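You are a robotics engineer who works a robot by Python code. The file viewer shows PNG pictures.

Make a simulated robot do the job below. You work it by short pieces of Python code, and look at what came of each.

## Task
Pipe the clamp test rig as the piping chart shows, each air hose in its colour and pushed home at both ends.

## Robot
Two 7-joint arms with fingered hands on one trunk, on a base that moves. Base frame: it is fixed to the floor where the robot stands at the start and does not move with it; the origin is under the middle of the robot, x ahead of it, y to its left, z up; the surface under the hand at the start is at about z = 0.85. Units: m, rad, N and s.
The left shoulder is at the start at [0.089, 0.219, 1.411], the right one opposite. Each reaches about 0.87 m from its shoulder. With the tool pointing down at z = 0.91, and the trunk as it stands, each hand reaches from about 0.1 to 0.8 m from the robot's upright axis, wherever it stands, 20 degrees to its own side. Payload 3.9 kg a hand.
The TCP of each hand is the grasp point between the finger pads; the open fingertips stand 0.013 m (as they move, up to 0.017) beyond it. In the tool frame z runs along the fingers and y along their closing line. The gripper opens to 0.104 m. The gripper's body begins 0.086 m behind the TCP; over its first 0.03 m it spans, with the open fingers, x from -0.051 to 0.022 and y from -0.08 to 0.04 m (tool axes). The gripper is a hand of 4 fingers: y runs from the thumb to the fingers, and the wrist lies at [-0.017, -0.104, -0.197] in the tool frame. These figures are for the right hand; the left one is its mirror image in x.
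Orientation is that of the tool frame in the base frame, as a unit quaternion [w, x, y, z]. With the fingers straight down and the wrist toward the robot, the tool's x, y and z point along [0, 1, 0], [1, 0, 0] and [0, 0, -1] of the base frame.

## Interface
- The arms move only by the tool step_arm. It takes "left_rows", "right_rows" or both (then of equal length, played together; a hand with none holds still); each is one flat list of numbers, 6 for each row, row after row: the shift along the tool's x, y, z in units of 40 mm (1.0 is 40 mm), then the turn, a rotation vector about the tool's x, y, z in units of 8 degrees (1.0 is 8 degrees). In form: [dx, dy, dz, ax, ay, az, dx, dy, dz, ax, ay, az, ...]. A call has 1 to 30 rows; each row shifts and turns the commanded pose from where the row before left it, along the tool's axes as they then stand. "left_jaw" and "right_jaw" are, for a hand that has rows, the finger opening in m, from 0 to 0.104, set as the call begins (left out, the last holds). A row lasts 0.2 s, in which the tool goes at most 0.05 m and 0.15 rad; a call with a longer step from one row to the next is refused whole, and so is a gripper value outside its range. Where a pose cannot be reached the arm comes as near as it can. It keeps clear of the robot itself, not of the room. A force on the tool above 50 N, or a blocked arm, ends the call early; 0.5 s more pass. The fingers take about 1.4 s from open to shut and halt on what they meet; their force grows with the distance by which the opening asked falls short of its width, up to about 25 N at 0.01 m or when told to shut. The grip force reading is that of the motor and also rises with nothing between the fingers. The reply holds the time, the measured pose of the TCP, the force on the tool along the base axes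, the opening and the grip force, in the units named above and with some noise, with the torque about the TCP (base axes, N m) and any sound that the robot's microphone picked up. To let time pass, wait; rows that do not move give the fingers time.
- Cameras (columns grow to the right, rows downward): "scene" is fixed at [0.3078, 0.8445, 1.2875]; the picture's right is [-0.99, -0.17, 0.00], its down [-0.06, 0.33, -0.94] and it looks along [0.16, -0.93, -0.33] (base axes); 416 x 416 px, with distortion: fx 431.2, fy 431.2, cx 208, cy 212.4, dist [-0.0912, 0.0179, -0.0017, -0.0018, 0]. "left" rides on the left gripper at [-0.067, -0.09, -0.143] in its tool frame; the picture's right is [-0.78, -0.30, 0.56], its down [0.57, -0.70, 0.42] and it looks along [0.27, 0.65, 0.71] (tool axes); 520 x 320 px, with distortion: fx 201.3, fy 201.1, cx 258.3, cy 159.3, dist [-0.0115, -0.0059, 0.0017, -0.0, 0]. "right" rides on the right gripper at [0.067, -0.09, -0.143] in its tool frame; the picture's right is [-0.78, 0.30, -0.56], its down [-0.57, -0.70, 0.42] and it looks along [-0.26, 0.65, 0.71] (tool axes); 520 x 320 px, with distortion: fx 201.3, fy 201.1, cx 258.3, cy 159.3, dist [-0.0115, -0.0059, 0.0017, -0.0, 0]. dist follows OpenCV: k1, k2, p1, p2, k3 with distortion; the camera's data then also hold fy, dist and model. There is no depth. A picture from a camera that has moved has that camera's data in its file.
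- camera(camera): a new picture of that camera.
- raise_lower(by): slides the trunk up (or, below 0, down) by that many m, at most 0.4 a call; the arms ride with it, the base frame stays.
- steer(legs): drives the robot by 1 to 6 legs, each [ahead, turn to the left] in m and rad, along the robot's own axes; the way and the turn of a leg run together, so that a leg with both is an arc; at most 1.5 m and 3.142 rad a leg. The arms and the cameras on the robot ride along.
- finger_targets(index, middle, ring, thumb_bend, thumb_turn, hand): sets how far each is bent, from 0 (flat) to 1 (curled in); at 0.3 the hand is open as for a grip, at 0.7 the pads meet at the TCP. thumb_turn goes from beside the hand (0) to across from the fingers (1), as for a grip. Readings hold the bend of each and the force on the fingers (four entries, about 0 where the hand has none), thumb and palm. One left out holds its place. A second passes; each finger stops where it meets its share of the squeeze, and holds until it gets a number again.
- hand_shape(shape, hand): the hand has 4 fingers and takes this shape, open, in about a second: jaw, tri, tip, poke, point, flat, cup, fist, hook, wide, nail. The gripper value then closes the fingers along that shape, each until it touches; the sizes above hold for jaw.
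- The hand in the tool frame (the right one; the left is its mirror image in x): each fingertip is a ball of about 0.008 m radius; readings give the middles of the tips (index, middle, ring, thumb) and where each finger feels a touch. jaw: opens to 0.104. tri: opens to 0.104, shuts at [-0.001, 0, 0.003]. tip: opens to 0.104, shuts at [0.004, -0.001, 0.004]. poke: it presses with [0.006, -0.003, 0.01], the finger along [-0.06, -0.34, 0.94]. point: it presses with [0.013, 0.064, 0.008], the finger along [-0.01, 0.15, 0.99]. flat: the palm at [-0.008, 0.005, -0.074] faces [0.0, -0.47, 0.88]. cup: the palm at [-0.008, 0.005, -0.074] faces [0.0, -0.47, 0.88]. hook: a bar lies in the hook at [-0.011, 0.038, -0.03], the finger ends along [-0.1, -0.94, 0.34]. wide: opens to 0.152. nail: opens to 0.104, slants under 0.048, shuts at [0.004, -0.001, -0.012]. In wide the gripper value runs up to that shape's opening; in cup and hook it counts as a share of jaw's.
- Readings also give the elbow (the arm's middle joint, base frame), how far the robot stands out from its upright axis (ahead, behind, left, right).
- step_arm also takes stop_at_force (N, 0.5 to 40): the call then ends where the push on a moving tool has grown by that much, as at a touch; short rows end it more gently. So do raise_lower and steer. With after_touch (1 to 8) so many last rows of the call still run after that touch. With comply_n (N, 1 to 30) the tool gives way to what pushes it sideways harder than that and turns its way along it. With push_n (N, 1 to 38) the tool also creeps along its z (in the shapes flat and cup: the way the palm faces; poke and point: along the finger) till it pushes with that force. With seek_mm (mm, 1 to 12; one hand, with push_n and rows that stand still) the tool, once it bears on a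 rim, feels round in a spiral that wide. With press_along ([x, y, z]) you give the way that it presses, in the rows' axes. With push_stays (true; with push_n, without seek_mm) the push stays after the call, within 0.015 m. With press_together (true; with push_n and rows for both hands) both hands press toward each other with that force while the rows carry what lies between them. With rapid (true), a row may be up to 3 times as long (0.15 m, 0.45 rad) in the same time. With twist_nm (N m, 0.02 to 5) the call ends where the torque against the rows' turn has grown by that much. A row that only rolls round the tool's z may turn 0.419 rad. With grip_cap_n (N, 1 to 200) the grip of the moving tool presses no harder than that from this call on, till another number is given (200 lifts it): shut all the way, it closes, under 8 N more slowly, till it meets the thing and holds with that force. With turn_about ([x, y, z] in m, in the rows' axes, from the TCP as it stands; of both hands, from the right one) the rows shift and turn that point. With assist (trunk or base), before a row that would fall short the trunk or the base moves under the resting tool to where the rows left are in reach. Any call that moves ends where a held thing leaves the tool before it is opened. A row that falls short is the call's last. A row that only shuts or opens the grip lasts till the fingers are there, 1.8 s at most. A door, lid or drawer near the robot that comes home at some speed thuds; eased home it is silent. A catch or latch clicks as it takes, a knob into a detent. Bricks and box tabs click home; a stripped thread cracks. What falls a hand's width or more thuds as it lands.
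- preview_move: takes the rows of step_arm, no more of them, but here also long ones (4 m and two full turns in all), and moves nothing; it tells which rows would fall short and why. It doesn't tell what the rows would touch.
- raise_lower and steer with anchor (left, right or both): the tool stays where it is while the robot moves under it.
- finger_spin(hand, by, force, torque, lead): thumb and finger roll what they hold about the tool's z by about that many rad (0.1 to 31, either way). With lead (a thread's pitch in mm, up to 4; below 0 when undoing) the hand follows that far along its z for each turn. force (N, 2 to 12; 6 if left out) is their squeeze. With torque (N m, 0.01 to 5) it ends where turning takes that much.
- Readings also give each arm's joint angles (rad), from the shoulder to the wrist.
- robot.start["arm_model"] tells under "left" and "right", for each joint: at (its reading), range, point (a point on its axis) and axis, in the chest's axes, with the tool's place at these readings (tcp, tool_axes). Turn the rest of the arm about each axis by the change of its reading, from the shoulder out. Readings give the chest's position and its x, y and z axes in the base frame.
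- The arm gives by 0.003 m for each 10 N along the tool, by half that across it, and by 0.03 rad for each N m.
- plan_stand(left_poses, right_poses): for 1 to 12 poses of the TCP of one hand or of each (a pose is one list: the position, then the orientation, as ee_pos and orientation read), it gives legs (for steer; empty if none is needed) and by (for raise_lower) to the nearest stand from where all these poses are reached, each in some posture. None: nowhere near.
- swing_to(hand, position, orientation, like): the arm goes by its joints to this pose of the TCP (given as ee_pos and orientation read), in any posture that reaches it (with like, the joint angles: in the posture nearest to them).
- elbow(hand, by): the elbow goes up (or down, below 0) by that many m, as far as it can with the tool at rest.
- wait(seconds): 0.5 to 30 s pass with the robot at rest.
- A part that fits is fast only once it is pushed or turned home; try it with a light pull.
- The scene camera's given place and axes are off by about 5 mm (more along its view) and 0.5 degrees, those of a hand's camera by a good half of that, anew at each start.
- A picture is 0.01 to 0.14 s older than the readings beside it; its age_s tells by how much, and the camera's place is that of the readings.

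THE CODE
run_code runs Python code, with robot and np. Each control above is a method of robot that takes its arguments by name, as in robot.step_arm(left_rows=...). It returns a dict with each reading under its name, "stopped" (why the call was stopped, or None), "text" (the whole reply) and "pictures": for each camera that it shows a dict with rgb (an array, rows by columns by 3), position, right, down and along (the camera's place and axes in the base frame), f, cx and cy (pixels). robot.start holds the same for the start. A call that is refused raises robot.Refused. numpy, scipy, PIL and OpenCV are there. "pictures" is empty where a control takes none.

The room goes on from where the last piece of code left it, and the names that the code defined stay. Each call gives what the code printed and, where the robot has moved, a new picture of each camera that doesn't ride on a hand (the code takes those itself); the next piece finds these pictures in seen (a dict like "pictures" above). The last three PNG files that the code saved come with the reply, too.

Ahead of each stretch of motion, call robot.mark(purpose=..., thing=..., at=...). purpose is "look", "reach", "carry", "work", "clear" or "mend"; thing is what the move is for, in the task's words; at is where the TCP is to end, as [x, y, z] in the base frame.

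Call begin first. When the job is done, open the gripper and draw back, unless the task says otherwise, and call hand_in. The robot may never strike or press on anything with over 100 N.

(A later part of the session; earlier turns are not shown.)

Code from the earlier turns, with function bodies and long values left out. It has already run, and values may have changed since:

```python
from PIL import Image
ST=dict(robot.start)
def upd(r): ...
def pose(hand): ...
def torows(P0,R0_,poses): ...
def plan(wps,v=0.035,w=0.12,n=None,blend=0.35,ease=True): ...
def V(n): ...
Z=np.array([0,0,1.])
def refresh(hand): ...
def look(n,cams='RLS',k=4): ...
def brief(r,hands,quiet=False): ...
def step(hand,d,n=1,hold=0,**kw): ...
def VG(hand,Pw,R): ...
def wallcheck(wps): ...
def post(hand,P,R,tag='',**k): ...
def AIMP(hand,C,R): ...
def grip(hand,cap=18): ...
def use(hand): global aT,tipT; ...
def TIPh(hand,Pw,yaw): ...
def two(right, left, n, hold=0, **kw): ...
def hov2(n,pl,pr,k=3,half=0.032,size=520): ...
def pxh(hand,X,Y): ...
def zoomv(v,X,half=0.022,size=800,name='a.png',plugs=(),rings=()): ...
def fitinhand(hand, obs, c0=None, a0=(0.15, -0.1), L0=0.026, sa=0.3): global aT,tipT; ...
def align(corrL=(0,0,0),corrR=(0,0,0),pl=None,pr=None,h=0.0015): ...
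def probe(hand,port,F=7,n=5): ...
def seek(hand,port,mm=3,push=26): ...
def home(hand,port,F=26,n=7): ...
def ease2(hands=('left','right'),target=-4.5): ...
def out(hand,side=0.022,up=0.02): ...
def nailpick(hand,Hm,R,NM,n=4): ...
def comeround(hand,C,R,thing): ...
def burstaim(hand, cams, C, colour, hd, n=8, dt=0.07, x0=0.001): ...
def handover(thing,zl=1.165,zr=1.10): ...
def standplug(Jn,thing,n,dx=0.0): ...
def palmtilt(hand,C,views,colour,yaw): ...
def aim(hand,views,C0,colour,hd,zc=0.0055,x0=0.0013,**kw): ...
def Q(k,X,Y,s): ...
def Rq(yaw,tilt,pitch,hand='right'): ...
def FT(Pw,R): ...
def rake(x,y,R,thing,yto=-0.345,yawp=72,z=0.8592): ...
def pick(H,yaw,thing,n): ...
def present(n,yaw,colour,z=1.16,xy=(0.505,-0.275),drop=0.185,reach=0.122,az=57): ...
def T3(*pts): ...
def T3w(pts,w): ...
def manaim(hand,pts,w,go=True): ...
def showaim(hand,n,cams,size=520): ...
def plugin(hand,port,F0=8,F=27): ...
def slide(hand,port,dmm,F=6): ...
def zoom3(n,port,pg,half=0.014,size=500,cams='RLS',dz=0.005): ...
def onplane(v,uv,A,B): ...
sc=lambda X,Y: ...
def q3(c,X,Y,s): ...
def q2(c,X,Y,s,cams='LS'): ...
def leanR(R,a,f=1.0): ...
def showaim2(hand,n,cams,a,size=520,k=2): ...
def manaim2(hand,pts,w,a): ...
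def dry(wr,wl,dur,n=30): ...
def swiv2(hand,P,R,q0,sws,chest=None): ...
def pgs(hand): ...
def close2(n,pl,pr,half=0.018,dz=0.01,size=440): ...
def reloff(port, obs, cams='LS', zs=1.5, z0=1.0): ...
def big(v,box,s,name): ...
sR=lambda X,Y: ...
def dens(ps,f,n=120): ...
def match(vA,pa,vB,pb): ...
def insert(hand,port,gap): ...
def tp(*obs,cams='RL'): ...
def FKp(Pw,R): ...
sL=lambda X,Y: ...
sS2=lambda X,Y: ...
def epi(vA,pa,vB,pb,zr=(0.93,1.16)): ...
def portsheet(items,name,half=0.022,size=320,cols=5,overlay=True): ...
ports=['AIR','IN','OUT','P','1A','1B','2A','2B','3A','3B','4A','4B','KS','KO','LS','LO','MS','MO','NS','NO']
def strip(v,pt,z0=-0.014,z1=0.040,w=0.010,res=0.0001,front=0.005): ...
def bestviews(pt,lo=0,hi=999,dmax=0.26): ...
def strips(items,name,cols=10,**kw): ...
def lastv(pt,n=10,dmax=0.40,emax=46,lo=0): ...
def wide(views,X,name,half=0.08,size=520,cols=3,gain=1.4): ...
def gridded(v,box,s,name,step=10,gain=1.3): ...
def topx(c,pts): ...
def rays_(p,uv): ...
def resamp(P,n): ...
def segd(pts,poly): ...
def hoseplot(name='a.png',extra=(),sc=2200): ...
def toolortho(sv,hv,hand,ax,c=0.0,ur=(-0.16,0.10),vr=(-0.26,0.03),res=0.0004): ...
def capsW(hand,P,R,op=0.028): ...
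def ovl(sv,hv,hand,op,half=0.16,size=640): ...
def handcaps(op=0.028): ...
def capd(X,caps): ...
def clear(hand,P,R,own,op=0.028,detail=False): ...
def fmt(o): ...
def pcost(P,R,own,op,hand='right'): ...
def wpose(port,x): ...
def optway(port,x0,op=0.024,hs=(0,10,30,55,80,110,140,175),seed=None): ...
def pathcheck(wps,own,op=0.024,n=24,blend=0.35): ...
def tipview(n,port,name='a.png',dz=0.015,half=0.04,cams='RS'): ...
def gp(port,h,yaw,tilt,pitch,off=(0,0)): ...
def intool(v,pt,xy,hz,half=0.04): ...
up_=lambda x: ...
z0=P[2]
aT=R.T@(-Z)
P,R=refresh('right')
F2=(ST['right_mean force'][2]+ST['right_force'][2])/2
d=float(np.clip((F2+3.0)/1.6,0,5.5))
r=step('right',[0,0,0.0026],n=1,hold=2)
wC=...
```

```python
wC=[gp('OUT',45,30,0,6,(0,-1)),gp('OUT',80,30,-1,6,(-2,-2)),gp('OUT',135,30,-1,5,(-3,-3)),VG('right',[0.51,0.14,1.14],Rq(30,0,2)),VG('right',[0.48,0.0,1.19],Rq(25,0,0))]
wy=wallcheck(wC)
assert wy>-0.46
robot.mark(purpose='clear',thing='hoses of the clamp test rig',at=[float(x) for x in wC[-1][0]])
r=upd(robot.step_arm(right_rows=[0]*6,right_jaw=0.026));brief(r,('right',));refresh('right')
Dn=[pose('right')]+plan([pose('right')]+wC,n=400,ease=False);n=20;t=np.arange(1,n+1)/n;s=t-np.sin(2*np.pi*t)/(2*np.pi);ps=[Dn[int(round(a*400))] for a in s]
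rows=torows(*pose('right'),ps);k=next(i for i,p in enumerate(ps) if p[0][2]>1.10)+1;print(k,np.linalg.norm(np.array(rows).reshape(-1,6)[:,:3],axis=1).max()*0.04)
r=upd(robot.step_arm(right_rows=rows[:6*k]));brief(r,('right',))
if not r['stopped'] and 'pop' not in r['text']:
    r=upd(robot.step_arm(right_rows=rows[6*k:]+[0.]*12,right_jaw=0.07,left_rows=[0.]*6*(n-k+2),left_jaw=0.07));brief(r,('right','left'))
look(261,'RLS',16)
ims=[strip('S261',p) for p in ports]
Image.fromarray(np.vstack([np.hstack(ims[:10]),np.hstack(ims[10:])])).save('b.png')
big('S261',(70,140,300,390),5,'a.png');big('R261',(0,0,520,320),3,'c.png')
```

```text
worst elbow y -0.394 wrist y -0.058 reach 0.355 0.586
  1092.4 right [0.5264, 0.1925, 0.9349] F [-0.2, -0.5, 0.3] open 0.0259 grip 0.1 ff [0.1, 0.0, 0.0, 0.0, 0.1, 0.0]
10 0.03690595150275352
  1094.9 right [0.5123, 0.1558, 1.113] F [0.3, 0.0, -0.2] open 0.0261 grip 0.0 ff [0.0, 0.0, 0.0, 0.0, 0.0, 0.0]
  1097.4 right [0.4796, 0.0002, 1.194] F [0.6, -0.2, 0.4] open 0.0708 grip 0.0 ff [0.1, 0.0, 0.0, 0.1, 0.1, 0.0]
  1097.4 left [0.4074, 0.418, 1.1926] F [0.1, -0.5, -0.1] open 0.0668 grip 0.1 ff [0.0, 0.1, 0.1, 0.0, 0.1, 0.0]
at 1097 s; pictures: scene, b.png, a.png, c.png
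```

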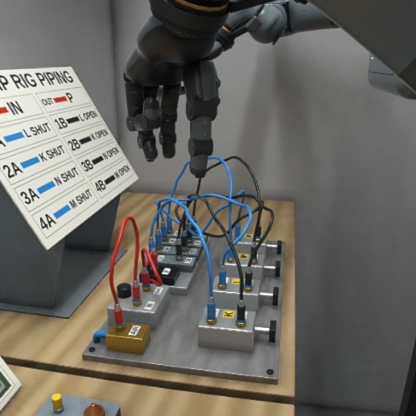

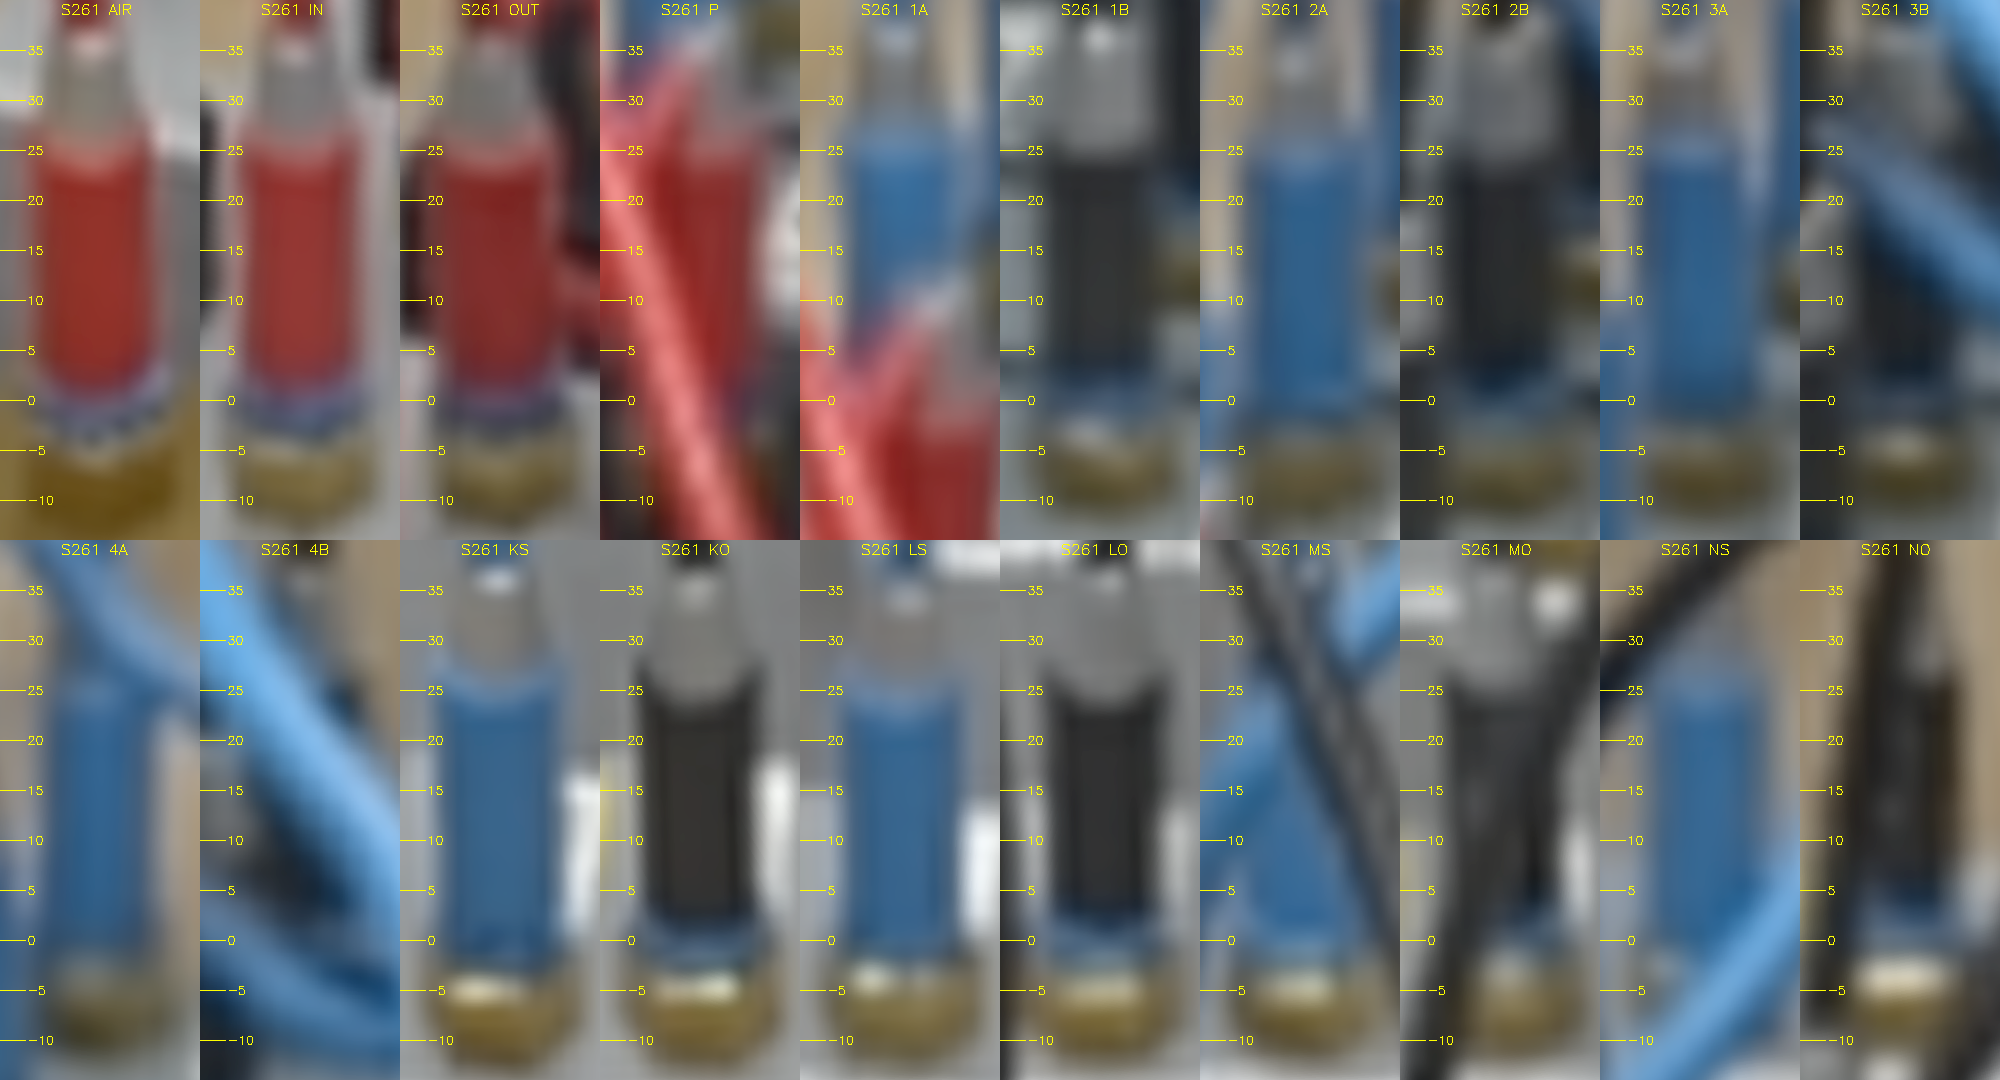

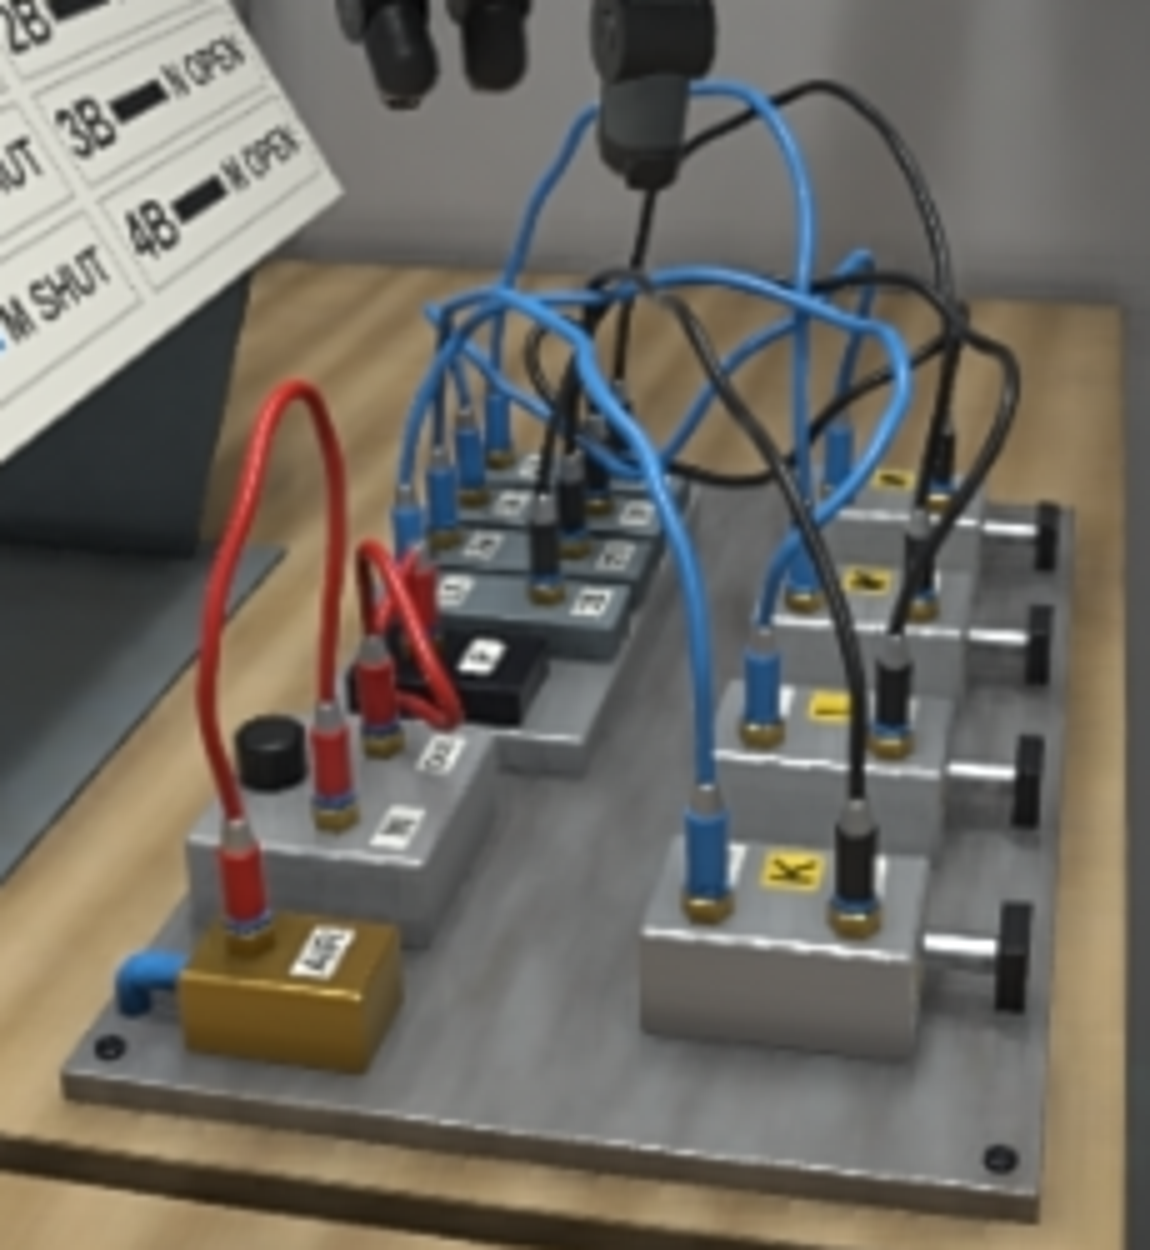

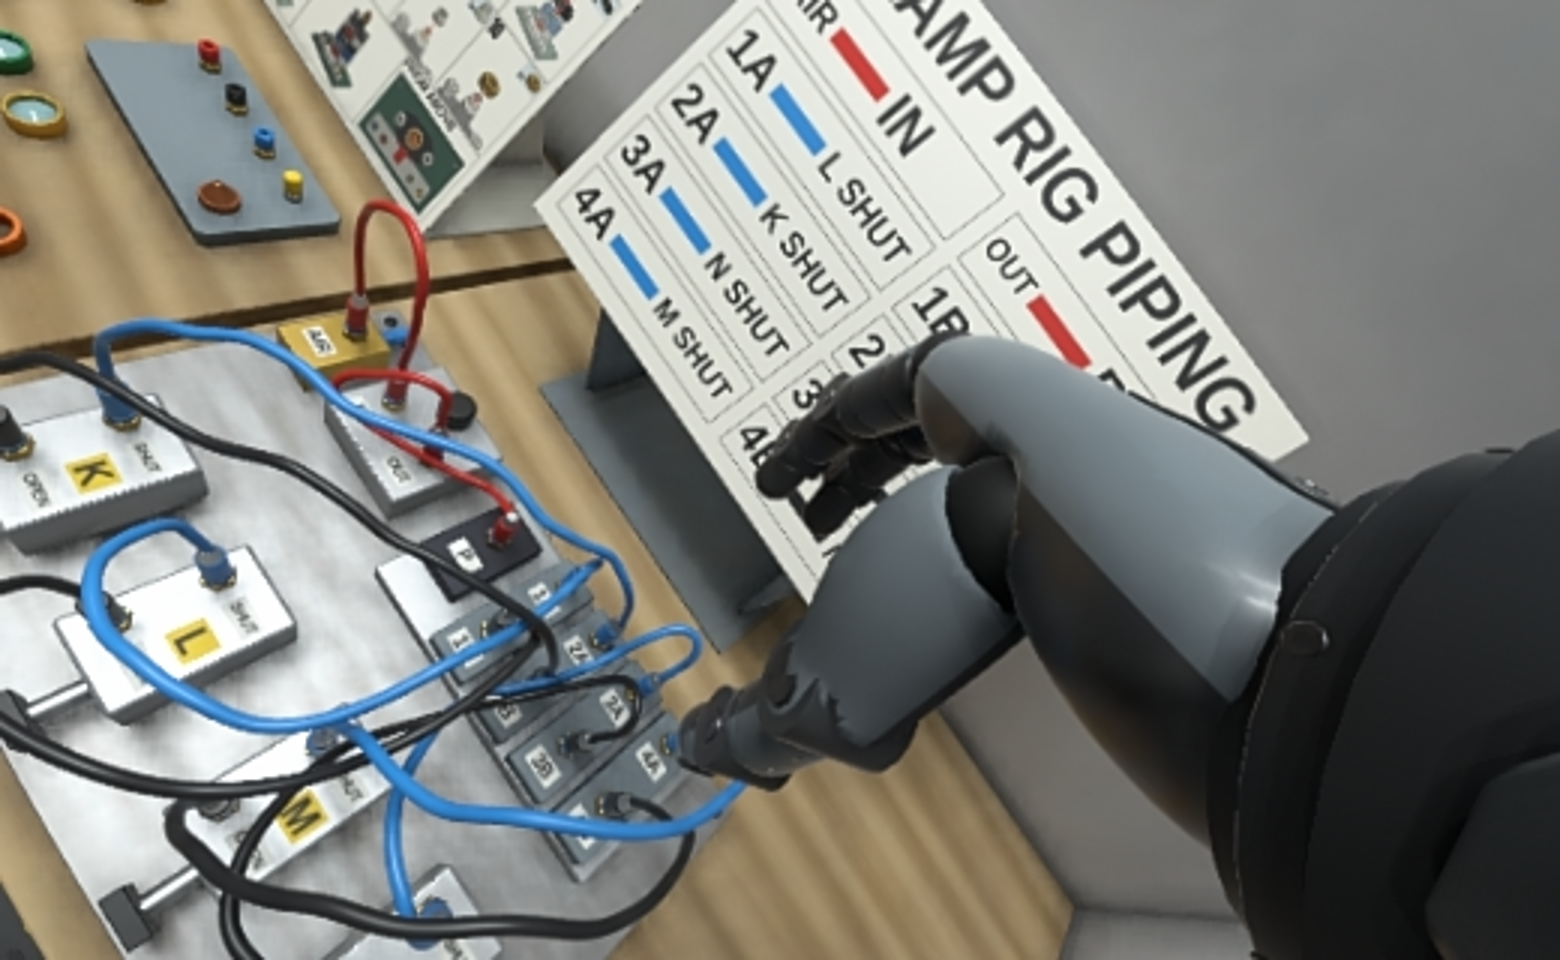

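Request:
hand_in()

```text
Handed in.
```

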